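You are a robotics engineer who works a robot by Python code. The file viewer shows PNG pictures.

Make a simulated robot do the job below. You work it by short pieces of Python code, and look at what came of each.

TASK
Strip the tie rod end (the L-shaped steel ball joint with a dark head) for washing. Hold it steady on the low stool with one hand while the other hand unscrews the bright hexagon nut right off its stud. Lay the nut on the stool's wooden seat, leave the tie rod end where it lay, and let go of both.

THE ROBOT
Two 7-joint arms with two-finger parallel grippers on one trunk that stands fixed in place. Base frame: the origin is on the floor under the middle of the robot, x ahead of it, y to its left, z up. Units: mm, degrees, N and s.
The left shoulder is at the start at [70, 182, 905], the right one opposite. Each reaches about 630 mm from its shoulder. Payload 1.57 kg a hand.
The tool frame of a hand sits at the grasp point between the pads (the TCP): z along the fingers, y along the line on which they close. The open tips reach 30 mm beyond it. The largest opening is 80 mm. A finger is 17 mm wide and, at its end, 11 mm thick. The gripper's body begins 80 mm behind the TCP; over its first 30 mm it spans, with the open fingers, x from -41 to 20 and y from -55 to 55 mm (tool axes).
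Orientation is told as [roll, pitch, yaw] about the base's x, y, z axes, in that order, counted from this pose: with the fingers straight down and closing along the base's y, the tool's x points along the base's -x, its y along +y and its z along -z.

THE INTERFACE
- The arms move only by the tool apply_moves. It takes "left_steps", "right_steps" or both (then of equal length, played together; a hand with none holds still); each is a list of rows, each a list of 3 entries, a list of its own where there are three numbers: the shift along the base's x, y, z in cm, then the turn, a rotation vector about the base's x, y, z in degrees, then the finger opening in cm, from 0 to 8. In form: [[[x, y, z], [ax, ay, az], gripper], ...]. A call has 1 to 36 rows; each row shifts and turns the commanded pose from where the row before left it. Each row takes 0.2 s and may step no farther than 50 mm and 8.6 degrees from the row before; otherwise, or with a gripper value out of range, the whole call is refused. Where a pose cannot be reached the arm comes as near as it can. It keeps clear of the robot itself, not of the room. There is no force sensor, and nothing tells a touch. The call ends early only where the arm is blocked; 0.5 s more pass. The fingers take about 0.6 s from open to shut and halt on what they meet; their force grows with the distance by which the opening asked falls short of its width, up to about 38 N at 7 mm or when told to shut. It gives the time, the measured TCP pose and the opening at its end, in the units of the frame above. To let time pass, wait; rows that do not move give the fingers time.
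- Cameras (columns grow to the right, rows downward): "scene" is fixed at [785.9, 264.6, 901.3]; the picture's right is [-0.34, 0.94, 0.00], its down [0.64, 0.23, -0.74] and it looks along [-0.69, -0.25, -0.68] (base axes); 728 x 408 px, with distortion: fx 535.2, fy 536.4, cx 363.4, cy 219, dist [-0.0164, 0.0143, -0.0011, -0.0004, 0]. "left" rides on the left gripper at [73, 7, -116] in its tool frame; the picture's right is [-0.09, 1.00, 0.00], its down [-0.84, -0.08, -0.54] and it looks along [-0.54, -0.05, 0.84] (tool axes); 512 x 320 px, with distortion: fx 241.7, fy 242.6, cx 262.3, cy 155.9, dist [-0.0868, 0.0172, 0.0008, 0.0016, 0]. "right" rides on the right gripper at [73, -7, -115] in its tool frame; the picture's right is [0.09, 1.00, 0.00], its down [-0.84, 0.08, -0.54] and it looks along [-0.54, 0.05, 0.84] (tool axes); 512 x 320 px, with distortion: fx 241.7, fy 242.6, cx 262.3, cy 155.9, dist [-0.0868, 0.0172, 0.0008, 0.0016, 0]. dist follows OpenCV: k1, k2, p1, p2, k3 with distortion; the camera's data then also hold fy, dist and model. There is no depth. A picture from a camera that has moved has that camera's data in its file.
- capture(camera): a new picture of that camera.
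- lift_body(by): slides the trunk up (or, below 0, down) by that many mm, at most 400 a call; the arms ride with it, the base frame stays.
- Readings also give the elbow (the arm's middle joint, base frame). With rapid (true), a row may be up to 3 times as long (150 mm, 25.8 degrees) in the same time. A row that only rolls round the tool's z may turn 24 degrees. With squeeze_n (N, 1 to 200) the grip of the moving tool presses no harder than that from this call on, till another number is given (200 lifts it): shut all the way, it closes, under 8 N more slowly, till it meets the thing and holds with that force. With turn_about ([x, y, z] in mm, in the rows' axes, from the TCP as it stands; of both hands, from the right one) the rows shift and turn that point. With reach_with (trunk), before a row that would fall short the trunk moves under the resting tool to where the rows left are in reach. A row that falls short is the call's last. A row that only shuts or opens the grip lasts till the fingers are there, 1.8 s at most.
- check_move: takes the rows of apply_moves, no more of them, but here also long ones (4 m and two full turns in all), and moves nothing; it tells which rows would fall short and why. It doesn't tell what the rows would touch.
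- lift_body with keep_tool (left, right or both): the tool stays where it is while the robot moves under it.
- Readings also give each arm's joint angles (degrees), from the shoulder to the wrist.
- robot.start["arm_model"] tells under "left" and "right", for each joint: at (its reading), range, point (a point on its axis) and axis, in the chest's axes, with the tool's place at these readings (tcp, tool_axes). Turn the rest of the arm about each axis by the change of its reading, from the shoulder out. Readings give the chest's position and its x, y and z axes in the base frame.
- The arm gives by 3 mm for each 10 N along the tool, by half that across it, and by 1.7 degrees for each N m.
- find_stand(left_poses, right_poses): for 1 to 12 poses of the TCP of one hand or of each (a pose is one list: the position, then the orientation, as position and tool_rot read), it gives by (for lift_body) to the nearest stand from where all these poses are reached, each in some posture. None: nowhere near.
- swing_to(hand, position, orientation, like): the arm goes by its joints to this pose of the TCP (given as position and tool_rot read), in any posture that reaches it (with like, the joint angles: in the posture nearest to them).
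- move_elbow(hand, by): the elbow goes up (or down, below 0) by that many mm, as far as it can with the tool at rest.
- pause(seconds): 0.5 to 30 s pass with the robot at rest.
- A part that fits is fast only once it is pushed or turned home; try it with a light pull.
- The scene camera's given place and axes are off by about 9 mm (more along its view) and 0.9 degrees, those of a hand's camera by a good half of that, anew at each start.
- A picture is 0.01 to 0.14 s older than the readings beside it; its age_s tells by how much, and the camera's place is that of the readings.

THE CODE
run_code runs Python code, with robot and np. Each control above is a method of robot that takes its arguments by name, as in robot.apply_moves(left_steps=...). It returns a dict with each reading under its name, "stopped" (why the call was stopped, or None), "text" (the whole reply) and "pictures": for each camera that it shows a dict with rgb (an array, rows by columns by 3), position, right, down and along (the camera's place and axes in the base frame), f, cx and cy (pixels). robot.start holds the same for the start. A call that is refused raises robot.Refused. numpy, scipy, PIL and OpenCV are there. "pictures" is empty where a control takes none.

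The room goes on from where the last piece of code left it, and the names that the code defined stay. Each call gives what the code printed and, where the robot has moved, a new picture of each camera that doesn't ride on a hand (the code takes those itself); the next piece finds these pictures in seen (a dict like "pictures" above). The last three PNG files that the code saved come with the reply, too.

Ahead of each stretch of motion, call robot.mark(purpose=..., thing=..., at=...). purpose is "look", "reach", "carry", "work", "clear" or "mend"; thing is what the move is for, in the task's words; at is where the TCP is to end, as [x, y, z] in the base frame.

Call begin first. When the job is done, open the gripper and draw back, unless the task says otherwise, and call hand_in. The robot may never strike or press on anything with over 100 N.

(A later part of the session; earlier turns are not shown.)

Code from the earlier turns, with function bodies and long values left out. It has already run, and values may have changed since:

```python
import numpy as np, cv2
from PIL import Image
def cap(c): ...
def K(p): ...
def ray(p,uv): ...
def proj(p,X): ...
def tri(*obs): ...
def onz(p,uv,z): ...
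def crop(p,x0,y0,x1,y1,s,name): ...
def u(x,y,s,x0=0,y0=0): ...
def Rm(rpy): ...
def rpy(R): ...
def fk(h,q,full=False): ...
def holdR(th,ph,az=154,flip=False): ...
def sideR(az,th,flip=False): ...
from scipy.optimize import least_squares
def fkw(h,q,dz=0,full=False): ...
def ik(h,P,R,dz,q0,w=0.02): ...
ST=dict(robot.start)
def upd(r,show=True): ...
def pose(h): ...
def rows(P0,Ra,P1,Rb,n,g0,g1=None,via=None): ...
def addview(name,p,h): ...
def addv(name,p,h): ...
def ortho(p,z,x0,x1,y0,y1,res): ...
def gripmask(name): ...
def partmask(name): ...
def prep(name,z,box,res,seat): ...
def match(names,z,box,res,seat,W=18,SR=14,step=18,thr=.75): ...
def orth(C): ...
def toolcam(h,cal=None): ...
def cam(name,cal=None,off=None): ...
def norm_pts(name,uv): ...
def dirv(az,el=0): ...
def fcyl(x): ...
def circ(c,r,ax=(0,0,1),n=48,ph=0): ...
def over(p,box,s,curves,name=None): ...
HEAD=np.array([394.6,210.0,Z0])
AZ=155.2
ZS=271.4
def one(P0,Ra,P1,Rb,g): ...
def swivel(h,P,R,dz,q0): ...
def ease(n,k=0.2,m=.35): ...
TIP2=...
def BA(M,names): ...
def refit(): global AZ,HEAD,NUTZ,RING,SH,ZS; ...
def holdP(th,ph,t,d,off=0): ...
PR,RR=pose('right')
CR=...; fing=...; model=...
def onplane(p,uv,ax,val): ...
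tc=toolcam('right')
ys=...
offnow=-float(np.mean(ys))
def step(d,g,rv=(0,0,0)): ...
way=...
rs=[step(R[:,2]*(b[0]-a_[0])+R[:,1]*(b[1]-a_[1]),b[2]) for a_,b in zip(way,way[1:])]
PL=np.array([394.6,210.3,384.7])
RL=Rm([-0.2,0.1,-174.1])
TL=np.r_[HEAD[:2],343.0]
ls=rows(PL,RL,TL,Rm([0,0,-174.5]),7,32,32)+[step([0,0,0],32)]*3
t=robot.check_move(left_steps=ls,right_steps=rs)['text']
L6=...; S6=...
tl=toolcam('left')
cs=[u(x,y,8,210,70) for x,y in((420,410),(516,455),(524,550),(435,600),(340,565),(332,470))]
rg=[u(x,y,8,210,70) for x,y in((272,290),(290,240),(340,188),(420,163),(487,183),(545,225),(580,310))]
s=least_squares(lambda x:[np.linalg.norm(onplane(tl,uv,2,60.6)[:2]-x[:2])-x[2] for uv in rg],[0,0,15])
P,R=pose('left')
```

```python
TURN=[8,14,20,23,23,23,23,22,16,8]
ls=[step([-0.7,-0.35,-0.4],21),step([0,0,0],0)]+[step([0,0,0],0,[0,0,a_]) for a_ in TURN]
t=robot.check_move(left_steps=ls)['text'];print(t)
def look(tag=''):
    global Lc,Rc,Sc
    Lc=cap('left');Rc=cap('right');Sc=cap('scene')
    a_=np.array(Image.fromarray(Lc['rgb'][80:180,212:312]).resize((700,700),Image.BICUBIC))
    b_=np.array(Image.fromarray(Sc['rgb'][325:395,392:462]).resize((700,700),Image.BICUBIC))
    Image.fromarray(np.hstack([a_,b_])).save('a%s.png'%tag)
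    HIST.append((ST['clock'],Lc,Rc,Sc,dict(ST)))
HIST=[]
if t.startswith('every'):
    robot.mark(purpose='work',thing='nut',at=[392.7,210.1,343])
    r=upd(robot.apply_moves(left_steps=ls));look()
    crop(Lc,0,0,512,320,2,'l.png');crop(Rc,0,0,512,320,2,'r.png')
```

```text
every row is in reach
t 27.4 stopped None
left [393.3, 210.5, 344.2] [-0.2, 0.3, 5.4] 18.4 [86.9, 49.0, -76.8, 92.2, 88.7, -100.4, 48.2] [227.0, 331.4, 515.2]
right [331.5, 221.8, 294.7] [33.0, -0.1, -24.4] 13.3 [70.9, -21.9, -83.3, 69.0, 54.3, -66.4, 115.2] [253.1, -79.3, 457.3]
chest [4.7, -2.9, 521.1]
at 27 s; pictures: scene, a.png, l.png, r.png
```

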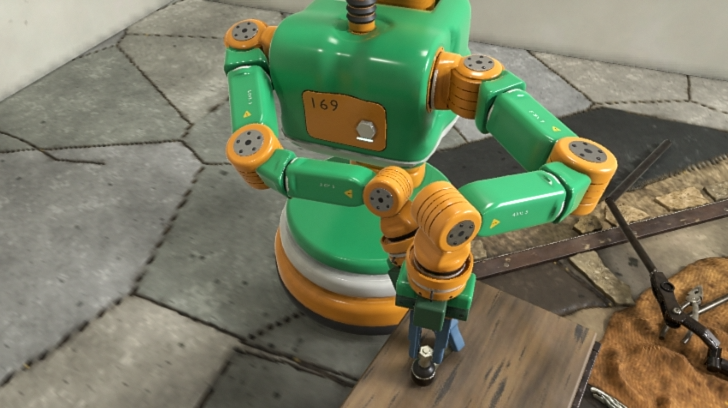

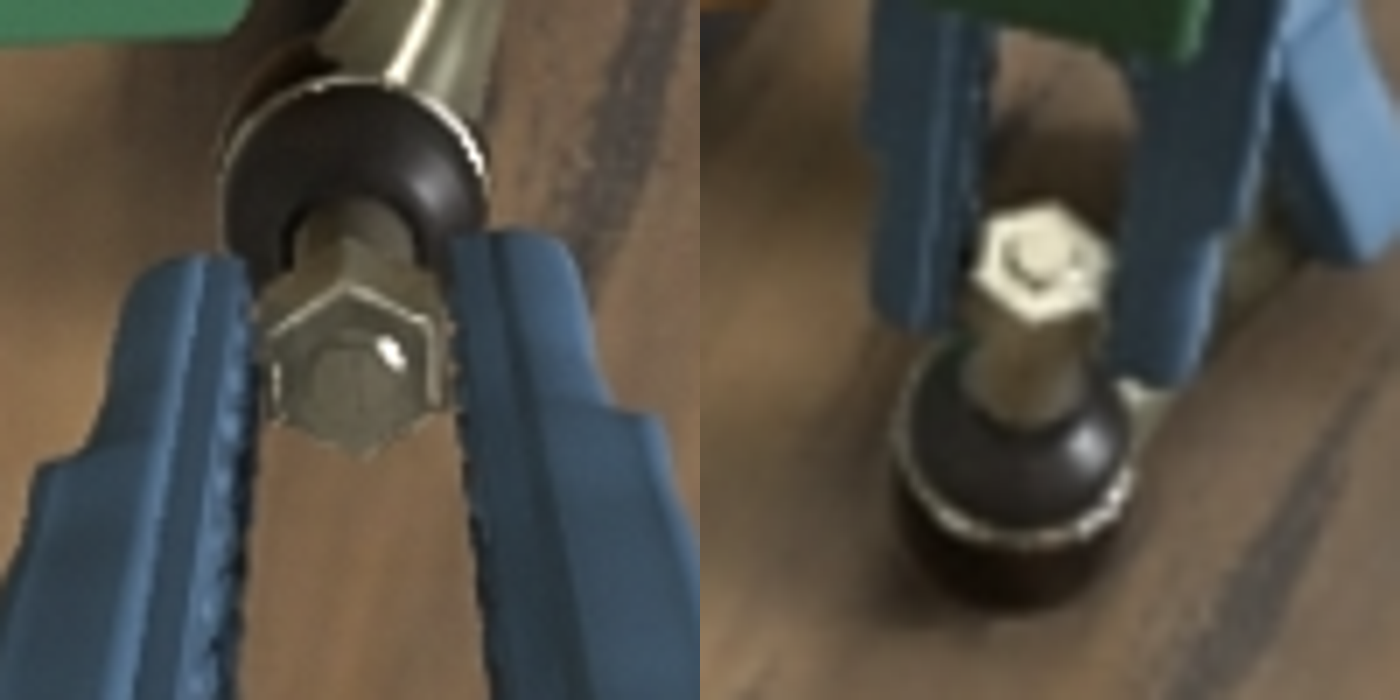

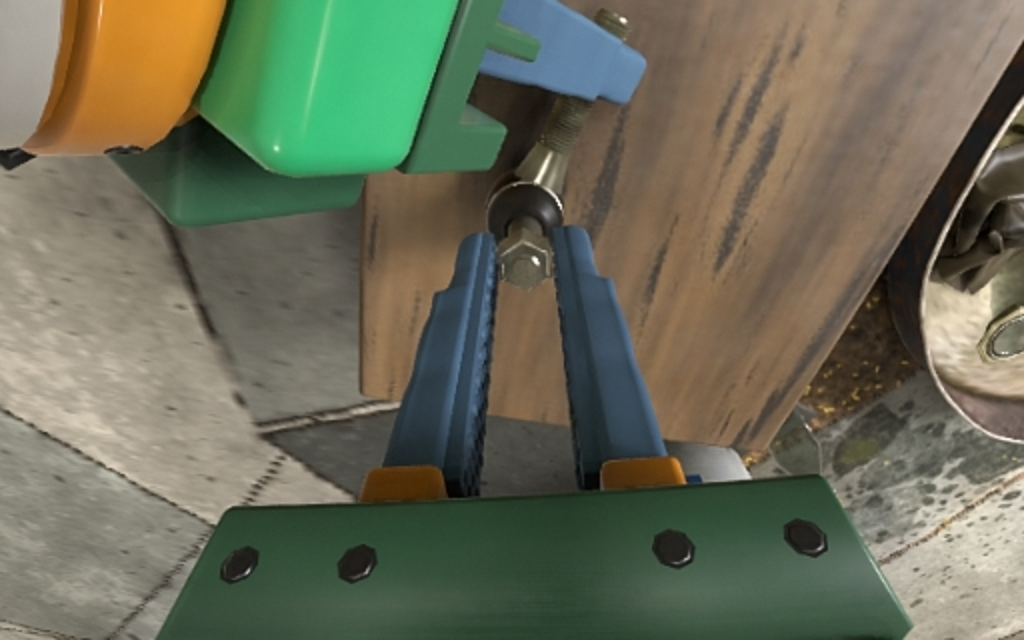

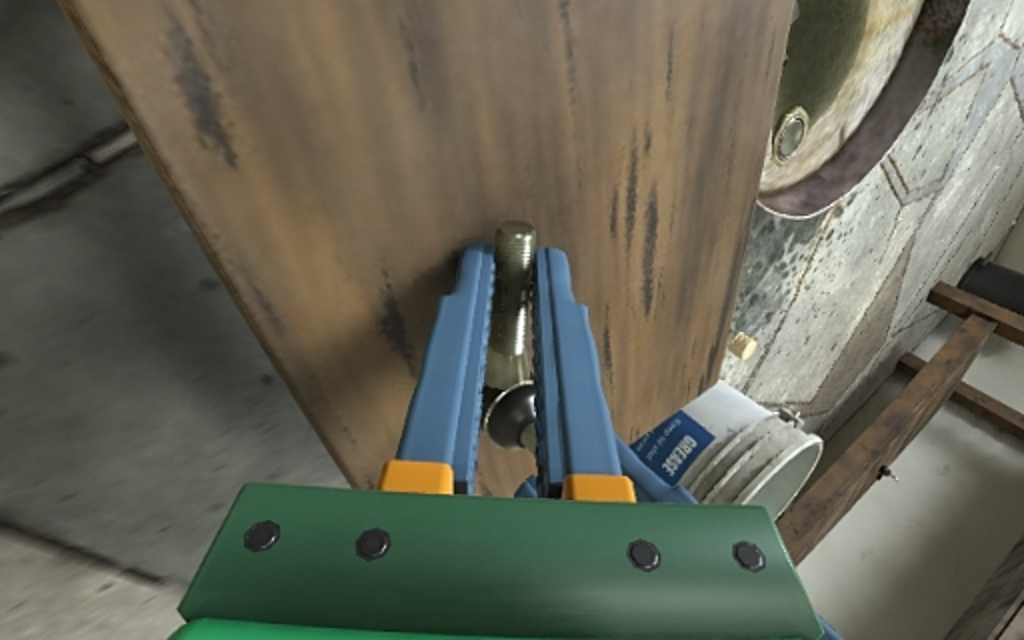

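```python
BACK=[-14,-23,-24,-24,-24,-24,-24,-23]
BACK=[-16,-23.5,-23.5,-23.5,-23.5,-23.5,-23.5,-23]
print(sum(BACK))
robot.mark(purpose='work',thing='nut',at=[392.7,210.1,343])
ls=[step([0,0,0],28)]+[step([0,0,0],28,[0,0,a_]) for a_ in BACK]
r=upd(robot.apply_moves(left_steps=ls));look()
def big(p,box,s): 
    x0,y0,x1,y1=box;return np.array(Image.fromarray(p['rgb'][y0:y1,x0:x1]).resize(((x1-x0)*s,(y1-y0)*s),Image.BICUBIC))
Image.fromarray(np.hstack([big(p,(235,80,295,155),12) for p in(L6,Lc)])).save('l.png')
Image.fromarray(np.hstack([big(p,(410,338,440,390),16) for p in(S6,HIST[0][3],Sc)])).save('s.png')
```

```text
-180.0
t 29.9 stopped None
left [391.7, 210.6, 342.8] [0.1, -0.3, -174.7] 28.4 [87.9, 49.2, -78.5, 92.6, 89.2, -99.5, -131.6] [228.5, 332.2, 518.5]
right [331.3, 221.9, 294.5] [32.9, -0.4, -24.7] 13.3 [71.0, -21.9, -83.5, 69.4, 53.9, -66.6, 115.8] [253.1, -79.3, 457.3]
chest [5.0, -2.6, 521.2]
at 30 s; pictures: scene, a.png, l.png, s.png
```

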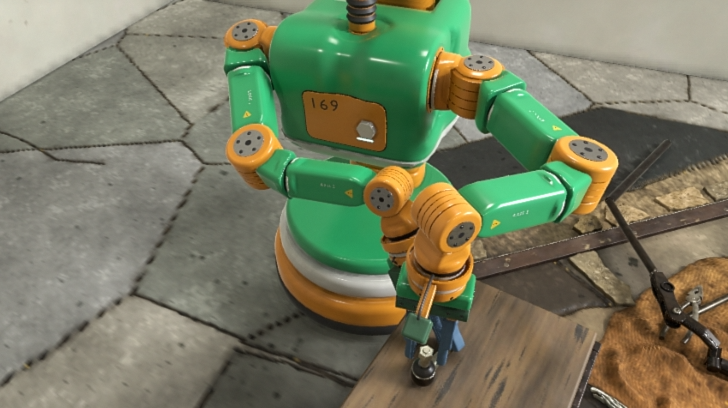

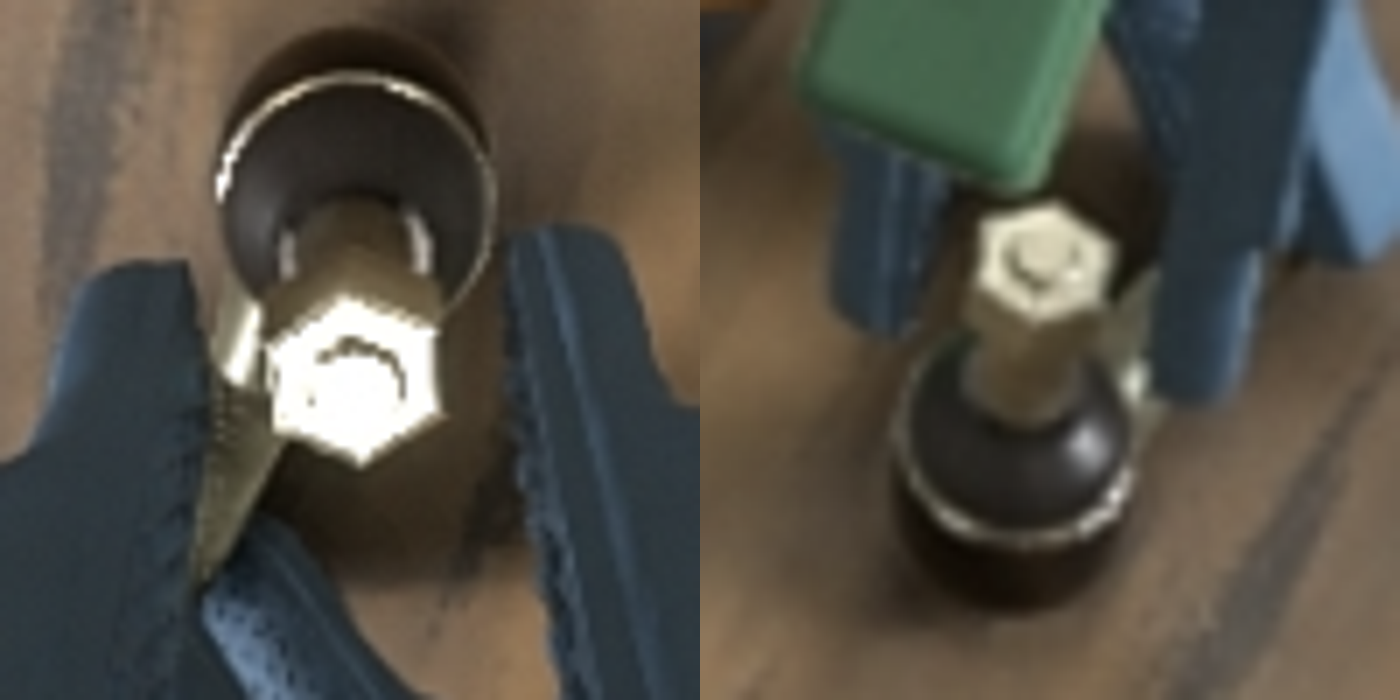

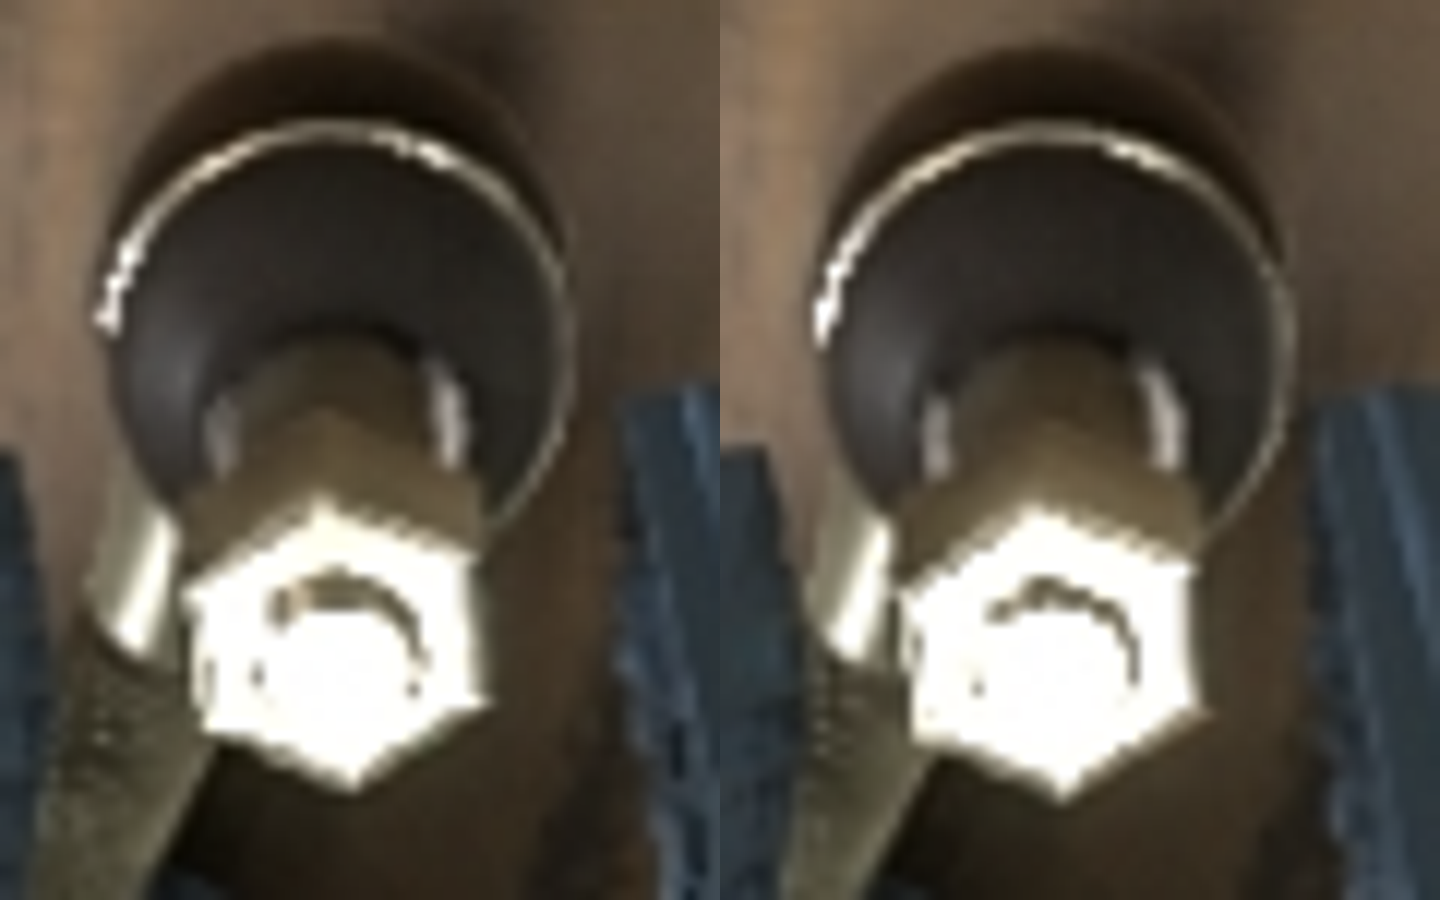

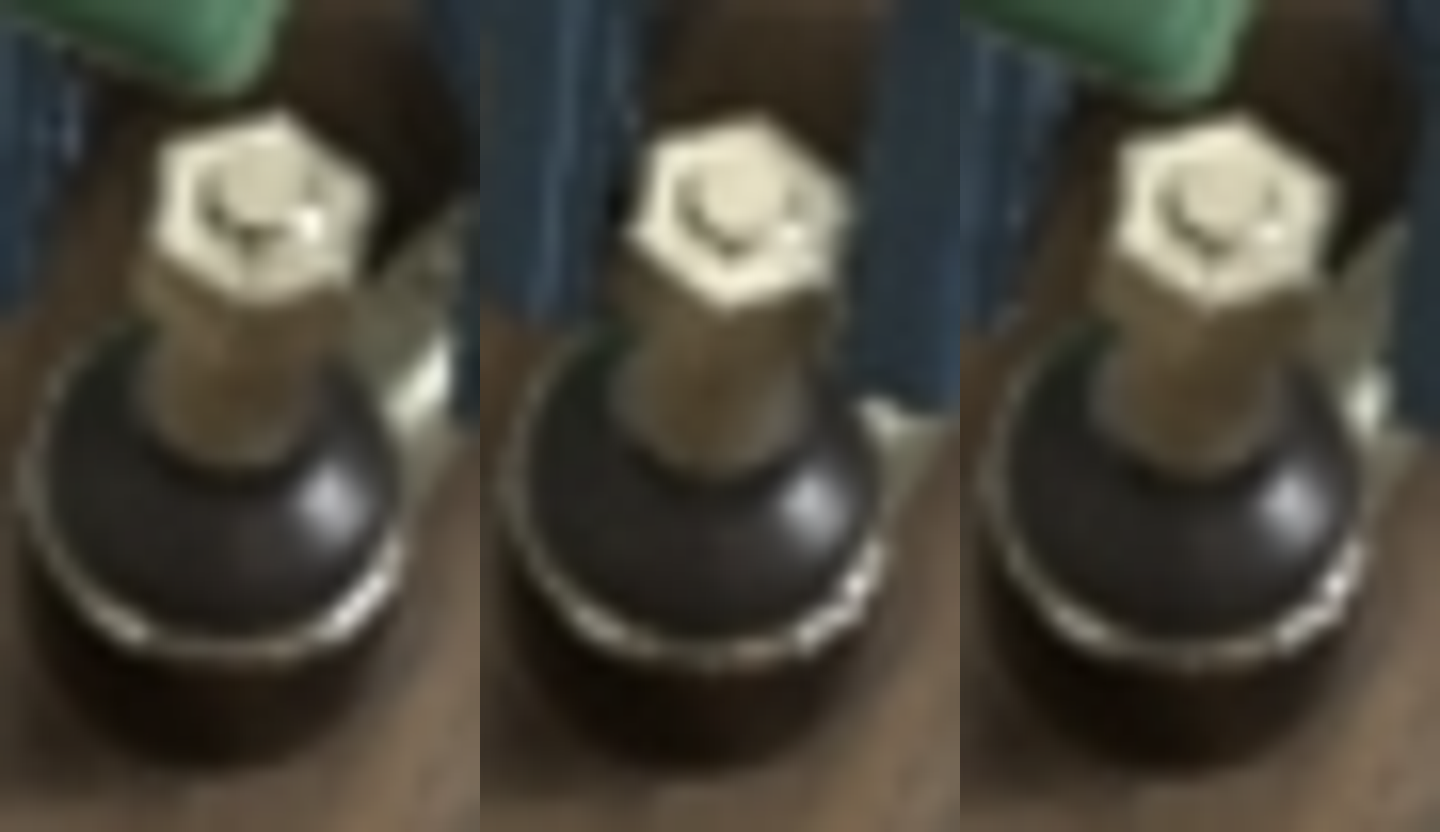

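```python
TURN=[12,22,23.5,23.5,23.5,23.5,23,19,10];print(sum(TURN))
NS=1;RISE=0.
def stroke(dz=.65,first=False,dxy=(0,0)):
    global NS,RISE
    ls=[] if first else [step([0,0,0],28)]+[step([0,0,0],28,[0,0,a_]) for a_ in BACK]
    ls+=[step([dxy[0],dxy[1],dz],24),step([0,0,0],0)]+[step([0,0,0],0,[0,0,a_]) for a_ in TURN]
    r=upd(robot.apply_moves(left_steps=ls),False);NS+=1;RISE+=dz;look()
    print(NS,'t',ST['clock'],r['stopped'],ST['left_position'],ST['left_tool_rot'],ST['left_finger_gap'],'|',ST['right_position'],ST['right_finger_gap'],[l for l in r['text'].split('\n') if 'reach' in l])
    return r['stopped'] is None and 15<ST['left_finger_gap']<19.5 and 12.5<ST['right_finger_gap']<14
def sheet(H):
    top=np.hstack([big(h[1],(240,85,286,150),7) for h in H]);bot=np.hstack([big(h[3],(411,336,441,388),10) for h in H])
    W=max(top.shape[1],bot.shape[1]);pad=lambda a_:np.pad(a_,((0,0),(0,W-a_.shape[1]),(0,0)))
    Image.fromarray(np.vstack([pad(top),pad(bot)])).save('s.png')
robot.mark(purpose='work',thing='nut',at=[392.7,210.1,345])
ok=stroke(first=True)
for i in range(2):
    if ok: ok=stroke()
sheet([HIST[0]]+HIST[2:])
```

```text
180.0
2 t 33.0 None [393.1, 210.1, 343.9] [-0.3, 0.2, 5.7] 18.4 | [331.6, 221.7, 294.6] 13.3 []
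3 t 38.4 None [392.8, 210.7, 344.6] [-0.1, 0.3, 5.6] 18.4 | [331.6, 221.8, 294.6] 13.3 []
4 t 43.9 None [393.7, 210.0, 345.1] [-0.2, 0.2, 6.0] 18.4 | [331.6, 222.0, 294.6] 13.3 []
at 44 s; pictures: scene, a.png, s.png
```

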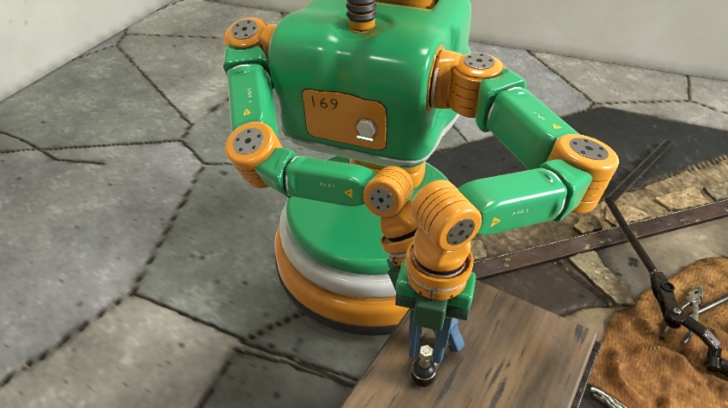

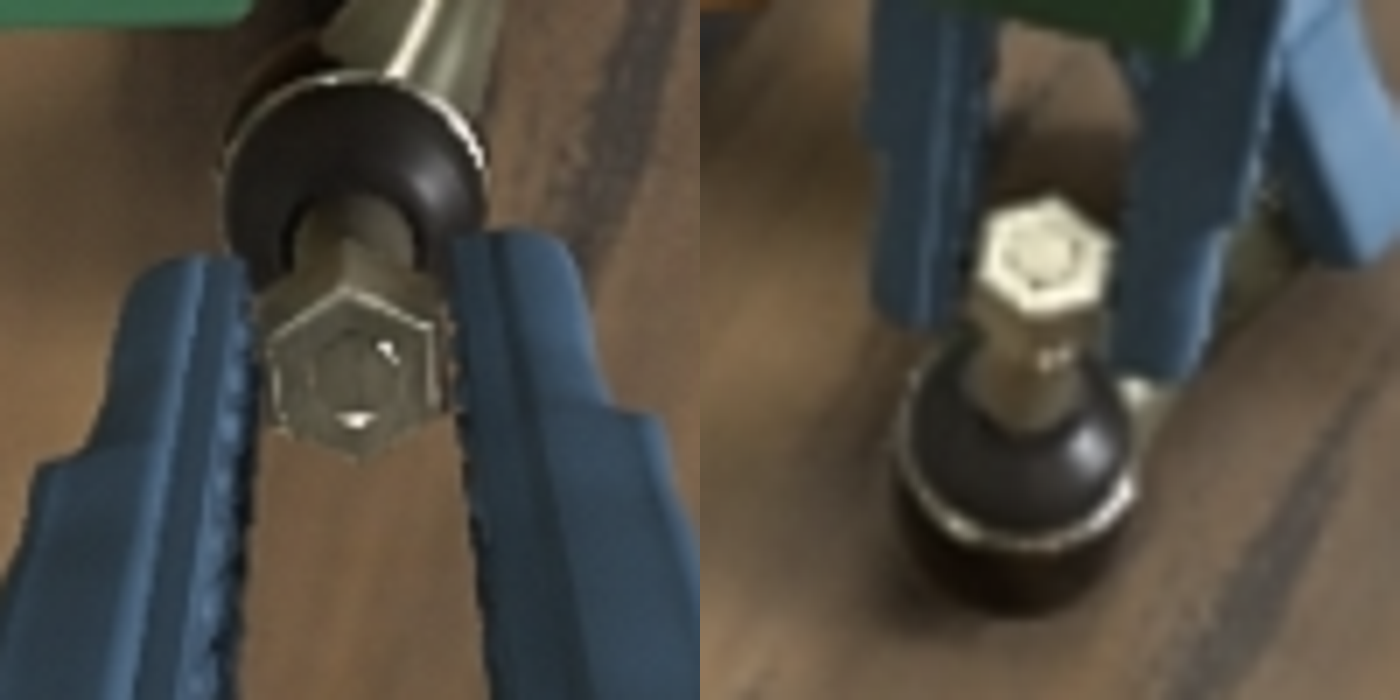

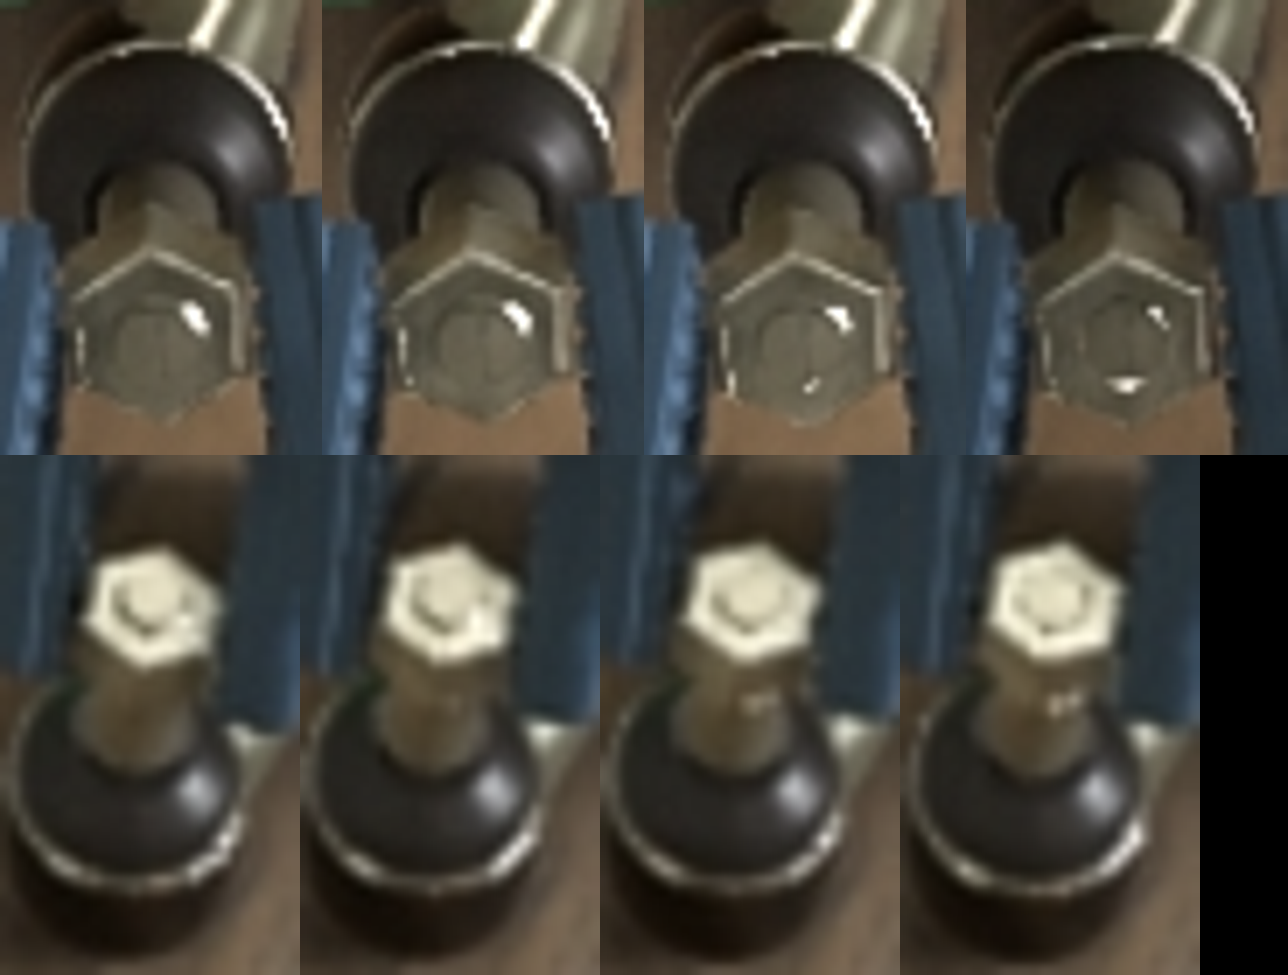

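```python
def shift(A,B,box,S=6,sr=10):
    x0,y0,x1,y1=box
    def up(im,b): 
        g=np.sqrt(im[b[1]:b[3],b[0]:b[2]].astype('f').mean(2));return cv2.resize(g,None,fx=S,fy=S,interpolation=cv2.INTER_CUBIC)
    T=up(A,box);I=up(B,(x0-sr,y0-sr,x1+sr,y1+sr));c=cv2.matchTemplate(I,T,cv2.TM_CCOEFF_NORMED);k,l=np.unravel_index(c.argmax(),c.shape)
    k=np.clip(k,1,c.shape[0]-2);l=np.clip(l,1,c.shape[1]-2)
    dy=(c[k+1,l]-c[k-1,l])/2/(2*c[k,l]-c[k+1,l]-c[k-1,l]);dx=(c[k,l+1]-c[k,l-1])/2/(2*c[k,l]-c[k,l+1]-c[k,l-1])
    return np.array([(l+dx)/S-sr,(k+dy)/S-sr]).round(2)
ENDS=lambda:[h for h in HIST if abs(h[4]['left_tool_rot'][2])<30]
def report(i0=0):
    H=ENDS();h0=H[0]
    for i,h in enumerate(H):
        if i<i0: continue
        print(i+1,'L nut',shift(h0[1]['rgb'],h[1]['rgb'],(250,117,276,128),sr=4),'L ring',shift(h0[1]['rgb'],h[1]['rgb'],(243,88,283,106)),'S nut',shift(h0[3]['rgb'],h[3]['rgb'],(418,343,434,359),sr=7),'S head',shift(h0[3]['rgb'],h[3]['rgb'],(411,372,438,388),sr=5),'R shank',shift(h0[2]['rgb'],h[2]['rgb'],(248,106,268,120),sr=4),'R head',shift(h0[2]['rgb'],h[2]['rgb'],(244,188,264,222),sr=4))
report()
print('scene px/mm',proj(cam('S0'),[[393,210,322],[393,210,332]]),'left ring',proj(tl,[[15,0,60],[15,0,70]]),'left nut',proj(tl,[[9,0,21],[9,0,20]]))
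```

```text
1 L nut [-0.   -0.01] L ring [0. 0.] S nut [0. 0.] S head [0. 0.] R shank [-0.01 -0.  ] R head [ 0.02 -0.  ]
2 L nut [-0.01  0.24] L ring [0.15 0.19] S nut [-0.31 -0.36] S head [-0.26  0.  ] R shank [ 0.01 -0.04] R head [-0.02  0.  ]
3 L nut [0.13 0.66] L ring [0.09 0.17] S nut [-0.1  -0.52] S head [-0.1   0.06] R shank [-0.    0.05] R head [-0.04 -0.06]
4 L nut [0.1  0.67] L ring [ 0.09 -0.5 ] S nut [ 0.2  -0.49] S head [0.16 0.36] R shank [-0.04  0.13] R head [ 0.01 -0.05]
scene px/mm [[425.17718511 350.99784061]
 [425.8030369  346.46339405]] left ring [[260.41645443  90.75497458]
 [260.4750718   86.84106941]] left nut [[261.00867475 119.16726032]
 [261.00492823 119.82293199]]
at 44 s; pictures: none, as the robot has not moved
```

```python
robot.mark(purpose='work',thing='nut',at=[392.8,210.1,348])
ok=True
for i in range(4):
    if ok: ok=stroke(.72)
report(4);sheet(ENDS()[-4:])
```

```text
5 t 49.3 None [392.4, 211.0, 346.5] [-0.1, 0.3, 5.8] 18.4 | [331.3, 221.9, 294.7] 13.3 []
6 t 54.6 None [392.0, 210.5, 347.0] [0.2, -0.1, 5.3] 18.4 | [331.4, 221.8, 294.7] 13.3 []
7 t 60.1 None [393.5, 209.7, 347.8] [-0.1, -0.2, 5.5] 18.4 | [331.4, 221.9, 294.4] 13.3 []
8 t 65.6 None [393.3, 209.9, 348.3] [-0.2, 0.0, 5.8] 18.4 | [331.8, 222.3, 294.6] 13.3 []
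5 L nut [ 0.01 -0.39] L ring [ 0.04 -1.69] S nut [ 0.1  -1.22] S head [ 0.01 -0.03] R shank [-0.05  0.15] R head [-0.01 -0.01]
6 L nut [-0.1   0.19] L ring [-0.09 -1.36] S nut [-0.02 -1.64] S head [-0.11 -0.07] R shank [-0.04  0.15] R head [-0.02 -0.03]
7 L nut [-0.01 -0.2 ] L ring [-0.03 -1.86] S nut [-0.06 -1.8 ] S head [-0.19 -0.01] R shank [-0.05  0.15] R head [0.03 0.03]
8 L nut [0.12 0.69] L ring [ 0.2  -1.12] S nut [ 0.08 -1.99] S head [-0.02  0.15] R shank [-0.02  0.14] R head [-0.26  0.21]
at 66 s; pictures: scene, a.png, s.png
```

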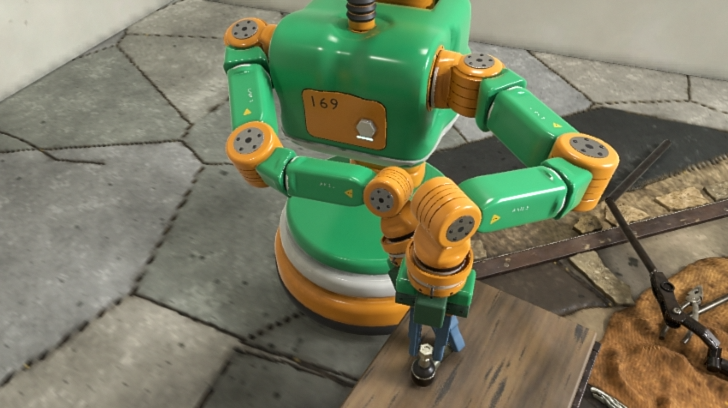

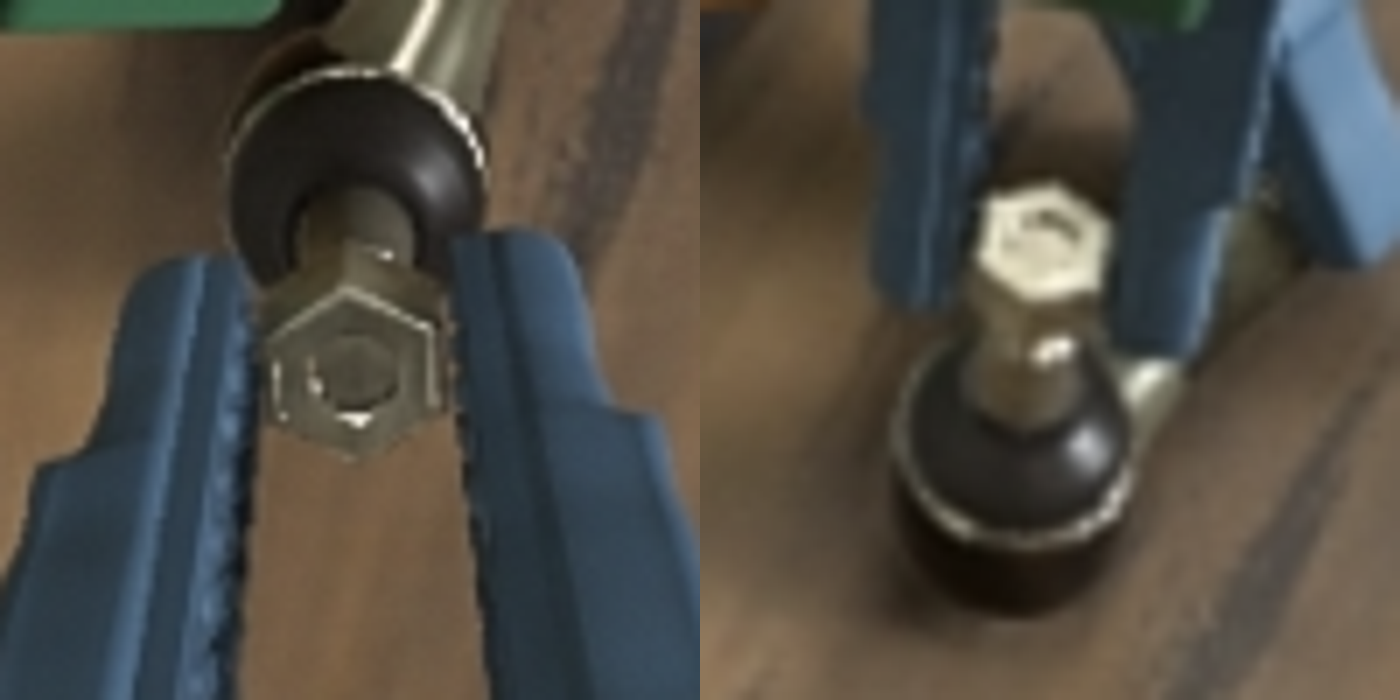

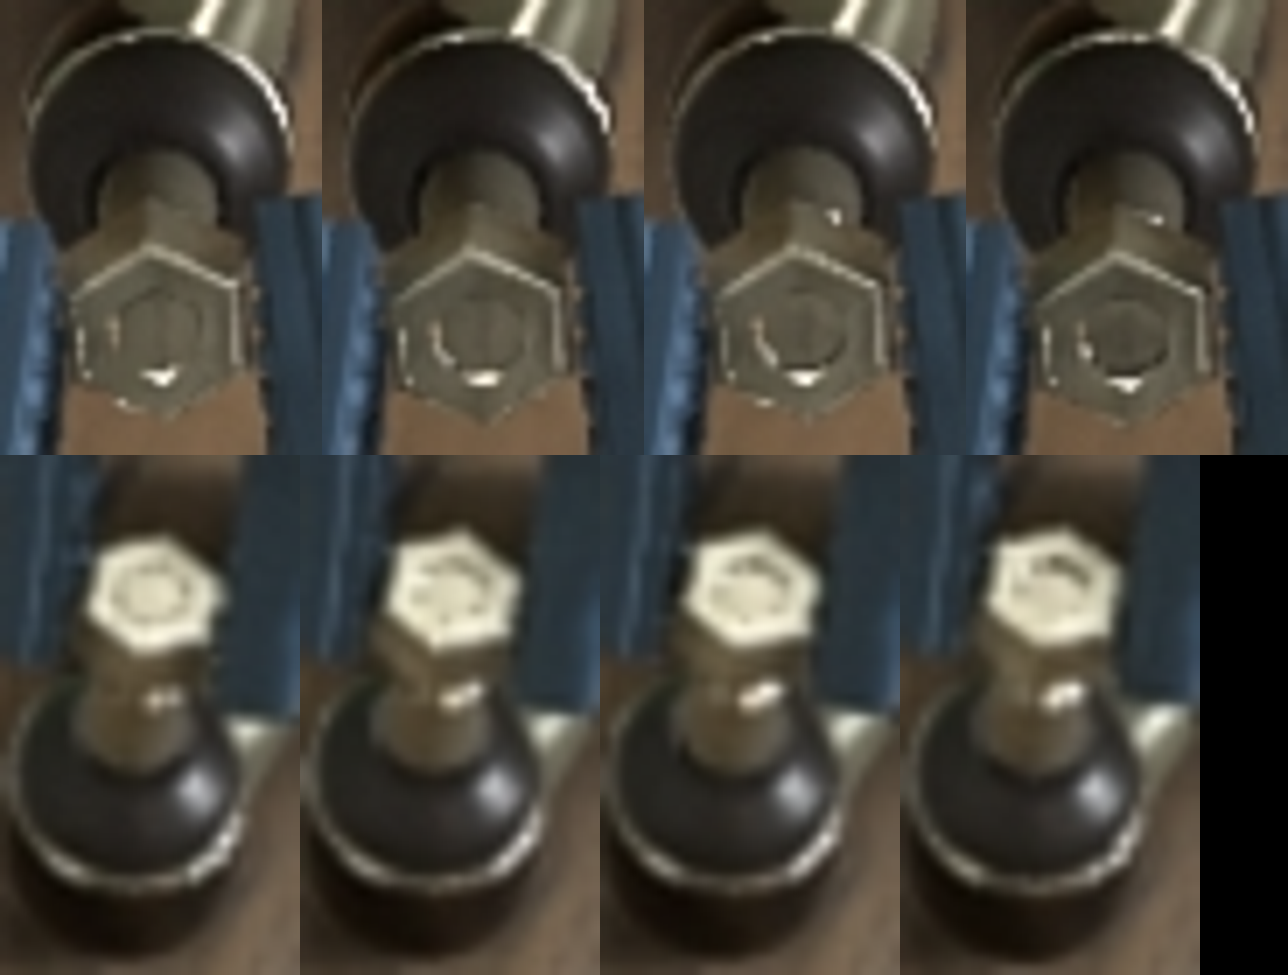

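```python
robot.mark(purpose='work',thing='nut',at=[392.8,210.1,351])
ok=True
for i in range(4):
    if ok:
        ok=stroke(.66)
        H=ENDS();d=shift(H[0][1]['rgb'],H[-1][1]['rgb'],(250,117,276,128),sr=4)
        if abs(d).max()>1.8: ok=False
report(8);sheet(ENDS()[-4:])
```

```text
9 t 71.0 None [393.4, 210.5, 349.2] [0.0, -0.3, 5.8] 18.4 | [331.5, 222.3, 294.4] 13.3 []
10 t 76.4 None [393.3, 210.6, 349.6] [0.0, -0.1, 5.6] 18.4 | [330.9, 222.3, 294.4] 13.3 []
11 t 81.8 None [392.7, 211.1, 350.5] [0.1, -0.2, 5.8] 18.4 | [331.1, 222.4, 294.3] 13.3 []
9 L nut [-0.01 -1.47] L ring [-0.11 -3.36] S nut [ 0.3  -2.38] S head [0.03 0.04] R shank [-0.04  0.18] R head [-0.14  0.16]
10 L nut [-0.09 -1.7 ] L ring [-0.06 -3.61] S nut [ 0.47 -2.97] S head [ 0.19 -0.26] R shank [-0.04  0.18] R head [-0.1  0.2]
11 L nut [-0.09 -2.13] L ring [-0.1 -4. ] S nut [ 0.65 -3.33] S head [ 0.27 -0.2 ] R shank [-0.04  0.07] R head [-0.17  0.29]
at 82 s; pictures: scene, a.png, s.png
```

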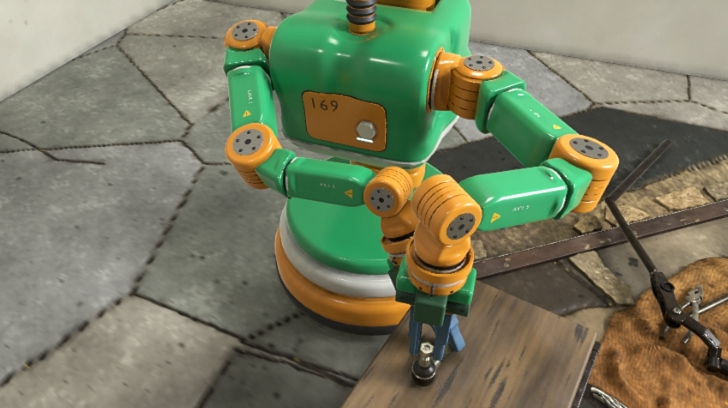

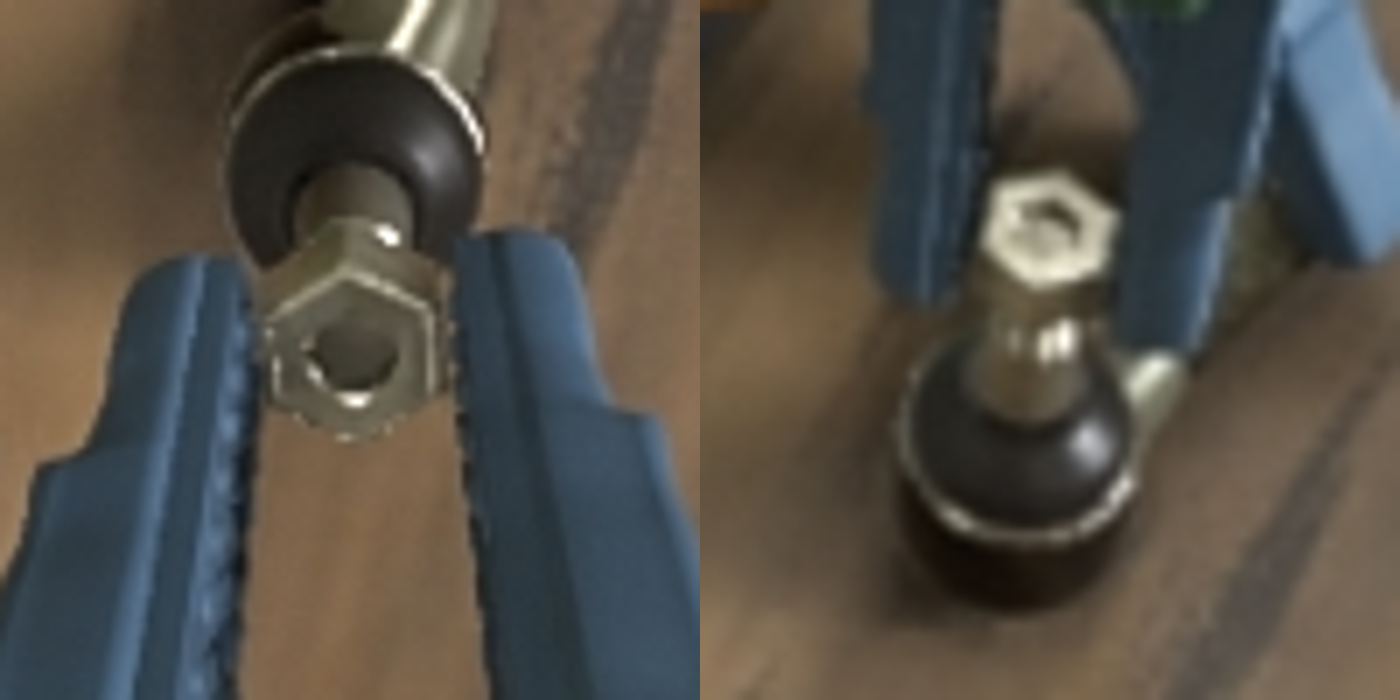

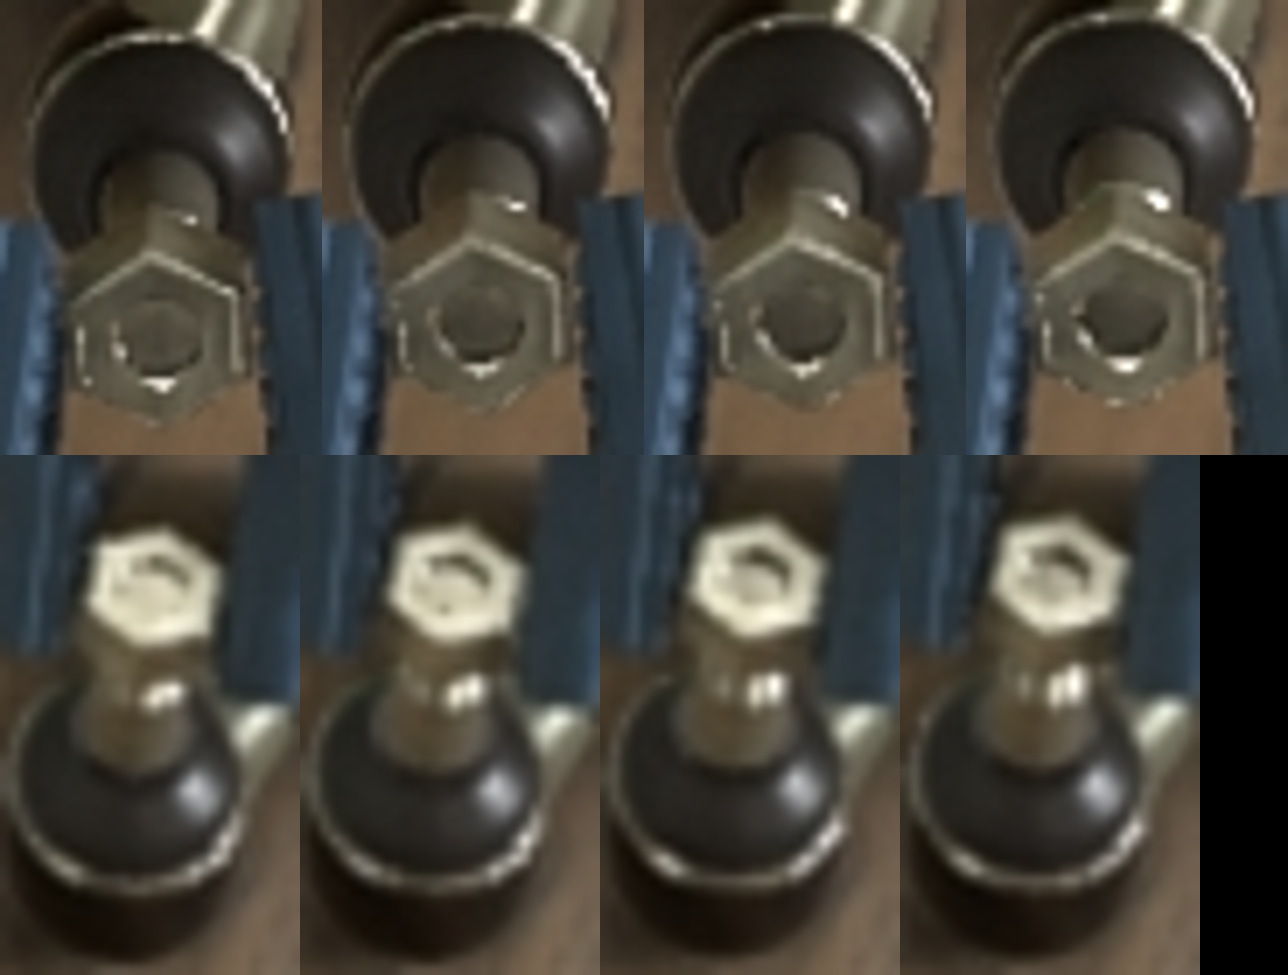

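```python
robot.mark(purpose='work',thing='nut',at=[392.8,210.1,352])
ok=True
for i in range(2):
    if ok: ok=stroke(.68)
report(10);sheet(ENDS()[-4:])
```

```text
12 t 87.0 None [392.8, 210.9, 350.4] [0.1, 0.2, 5.6] 18.4 | [331.7, 222.1, 294.5] 13.3 []
13 t 92.4 None [392.8, 209.7, 351.4] [-0.2, -0.2, 5.6] 18.4 | [331.5, 222.1, 294.3] 13.3 []
11 L nut [-0.09 -2.13] L ring [-0.1 -4. ] S nut [ 0.65 -3.33] S head [ 0.27 -0.2 ] R shank [-0.04  0.07] R head [-0.17  0.29]
12 L nut [-0.04 -0.36] L ring [-0.1  -2.86] S nut [ 0.36 -3.2 ] S head [-0.09  0.05] R shank [-0.01  0.05] R head [-0.09  0.24]
13 L nut [ 0.08 -0.88] L ring [-0.04 -3.62] S nut [ 0.31 -3.68] S head [-0.16 -0.03] R shank [-0.01  0.07] R head [-0.11  0.22]
at 92 s; pictures: scene, a.png, s.png
```

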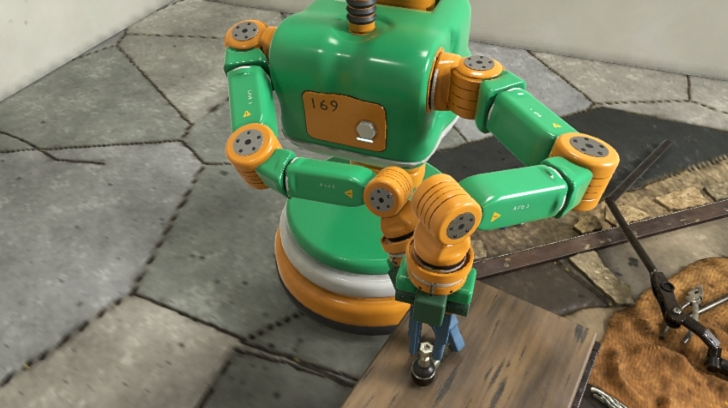

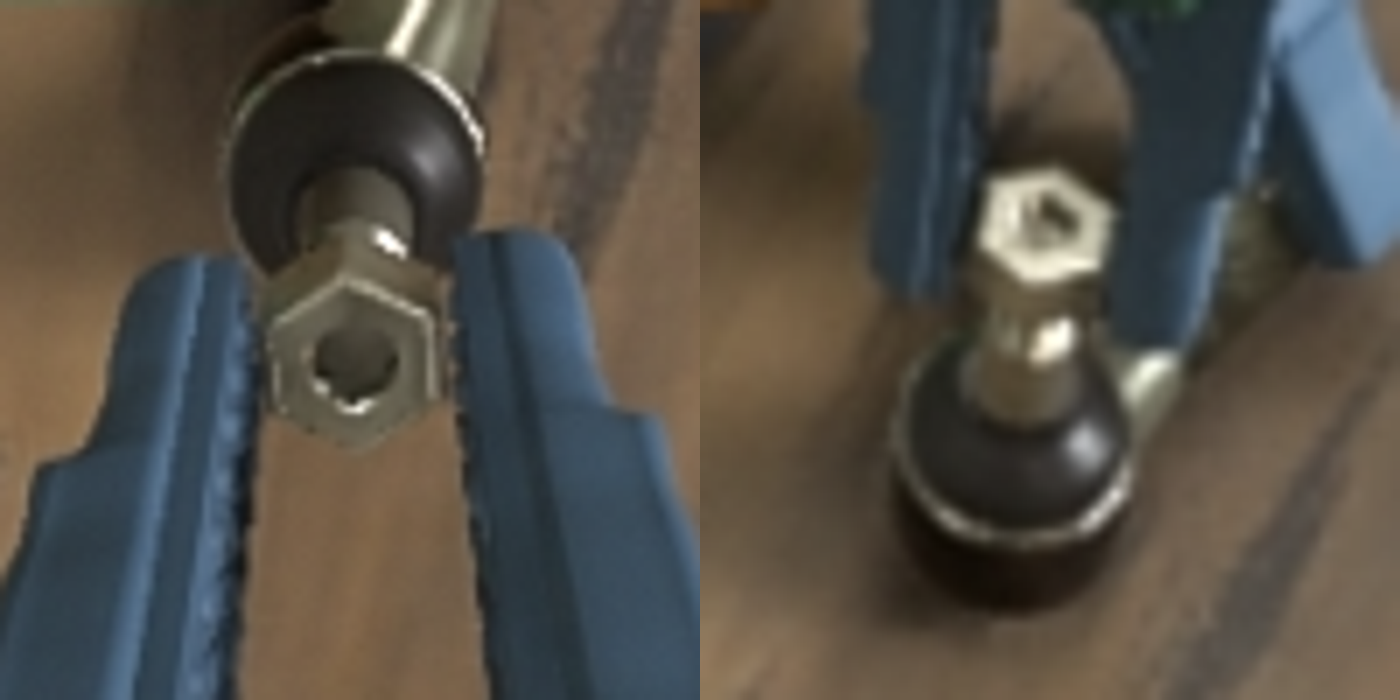

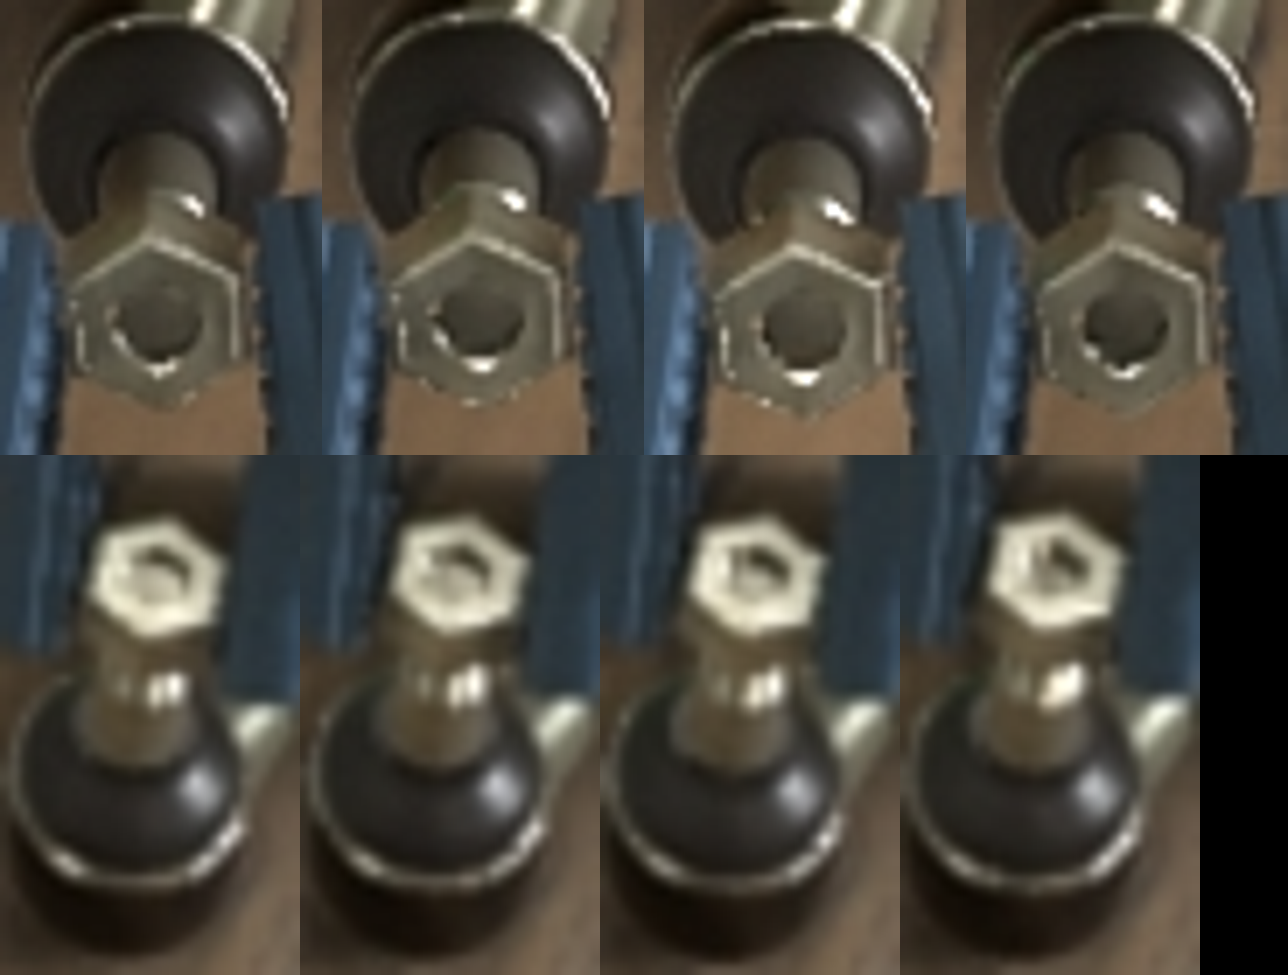

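```python
robot.mark(purpose='work',thing='nut',at=[392.8,210.1,354])
ok=True
for i in range(2):
    if ok: ok=stroke(.64)
def pull(mm=2.0):
    a_=HIST[-1]
    r=upd(robot.apply_moves(left_steps=[step([0,0,mm],0)]),False);look();b=HIST.pop()
    print('pull',ST['left_position'],ST['left_finger_gap'],'L nut',shift(a_[1]['rgb'],b[1]['rgb'],(250,117,276,128),sr=4),'L ring',shift(a_[1]['rgb'],b[1]['rgb'],(243,86,283,104)),'L wood',shift(a_[1]['rgb'],b[1]['rgb'],(290,55,325,110)),'S nut',shift(a_[3]['rgb'],b[3]['rgb'],(418,339,434,355),sr=7),'S head',shift(a_[3]['rgb'],b[3]['rgb'],(411,372,438,388),sr=5),'R head',shift(a_[2]['rgb'],b[2]['rgb'],(244,188,264,222),sr=4))
    sheet([ENDS()[-2],a_,b])
report(13)
if ok: pull()
```

```text
14 t 98.2 None [393.0, 210.1, 351.9] [-0.2, 0.1, 5.4] 18.4 | [331.5, 222.0, 294.7] 13.3 []
15 t 103.7 None [392.9, 210.5, 353.4] [-0.2, 0.2, 5.5] 18.4 | [331.8, 222.0, 294.6] 13.3 []
14 L nut [ 0.05 -0.05] L ring [-0.05 -3.36] S nut [ 0.52 -3.57] S head [-0.05  0.17] R shank [-0.02  0.25] R head [-0.02  0.01]
15 L nut [0.   0.04] L ring [-0.04 -3.09] S nut [ 0.08 -3.92] S head [-0.35  0.13] R shank [-0.01  0.2 ] R head [-0.18  0.14]
pull [391.7, 210.0, 352.7] 18.4 L nut [0.   0.04] L ring [0.02 0.07] L wood [-0.31  1.52] S nut [ 0.48 -0.21] S head [ 0.47 -0.15] R head [ 0.01 -0.01]
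at 104 s; pictures: scene, a.png, s.png
```

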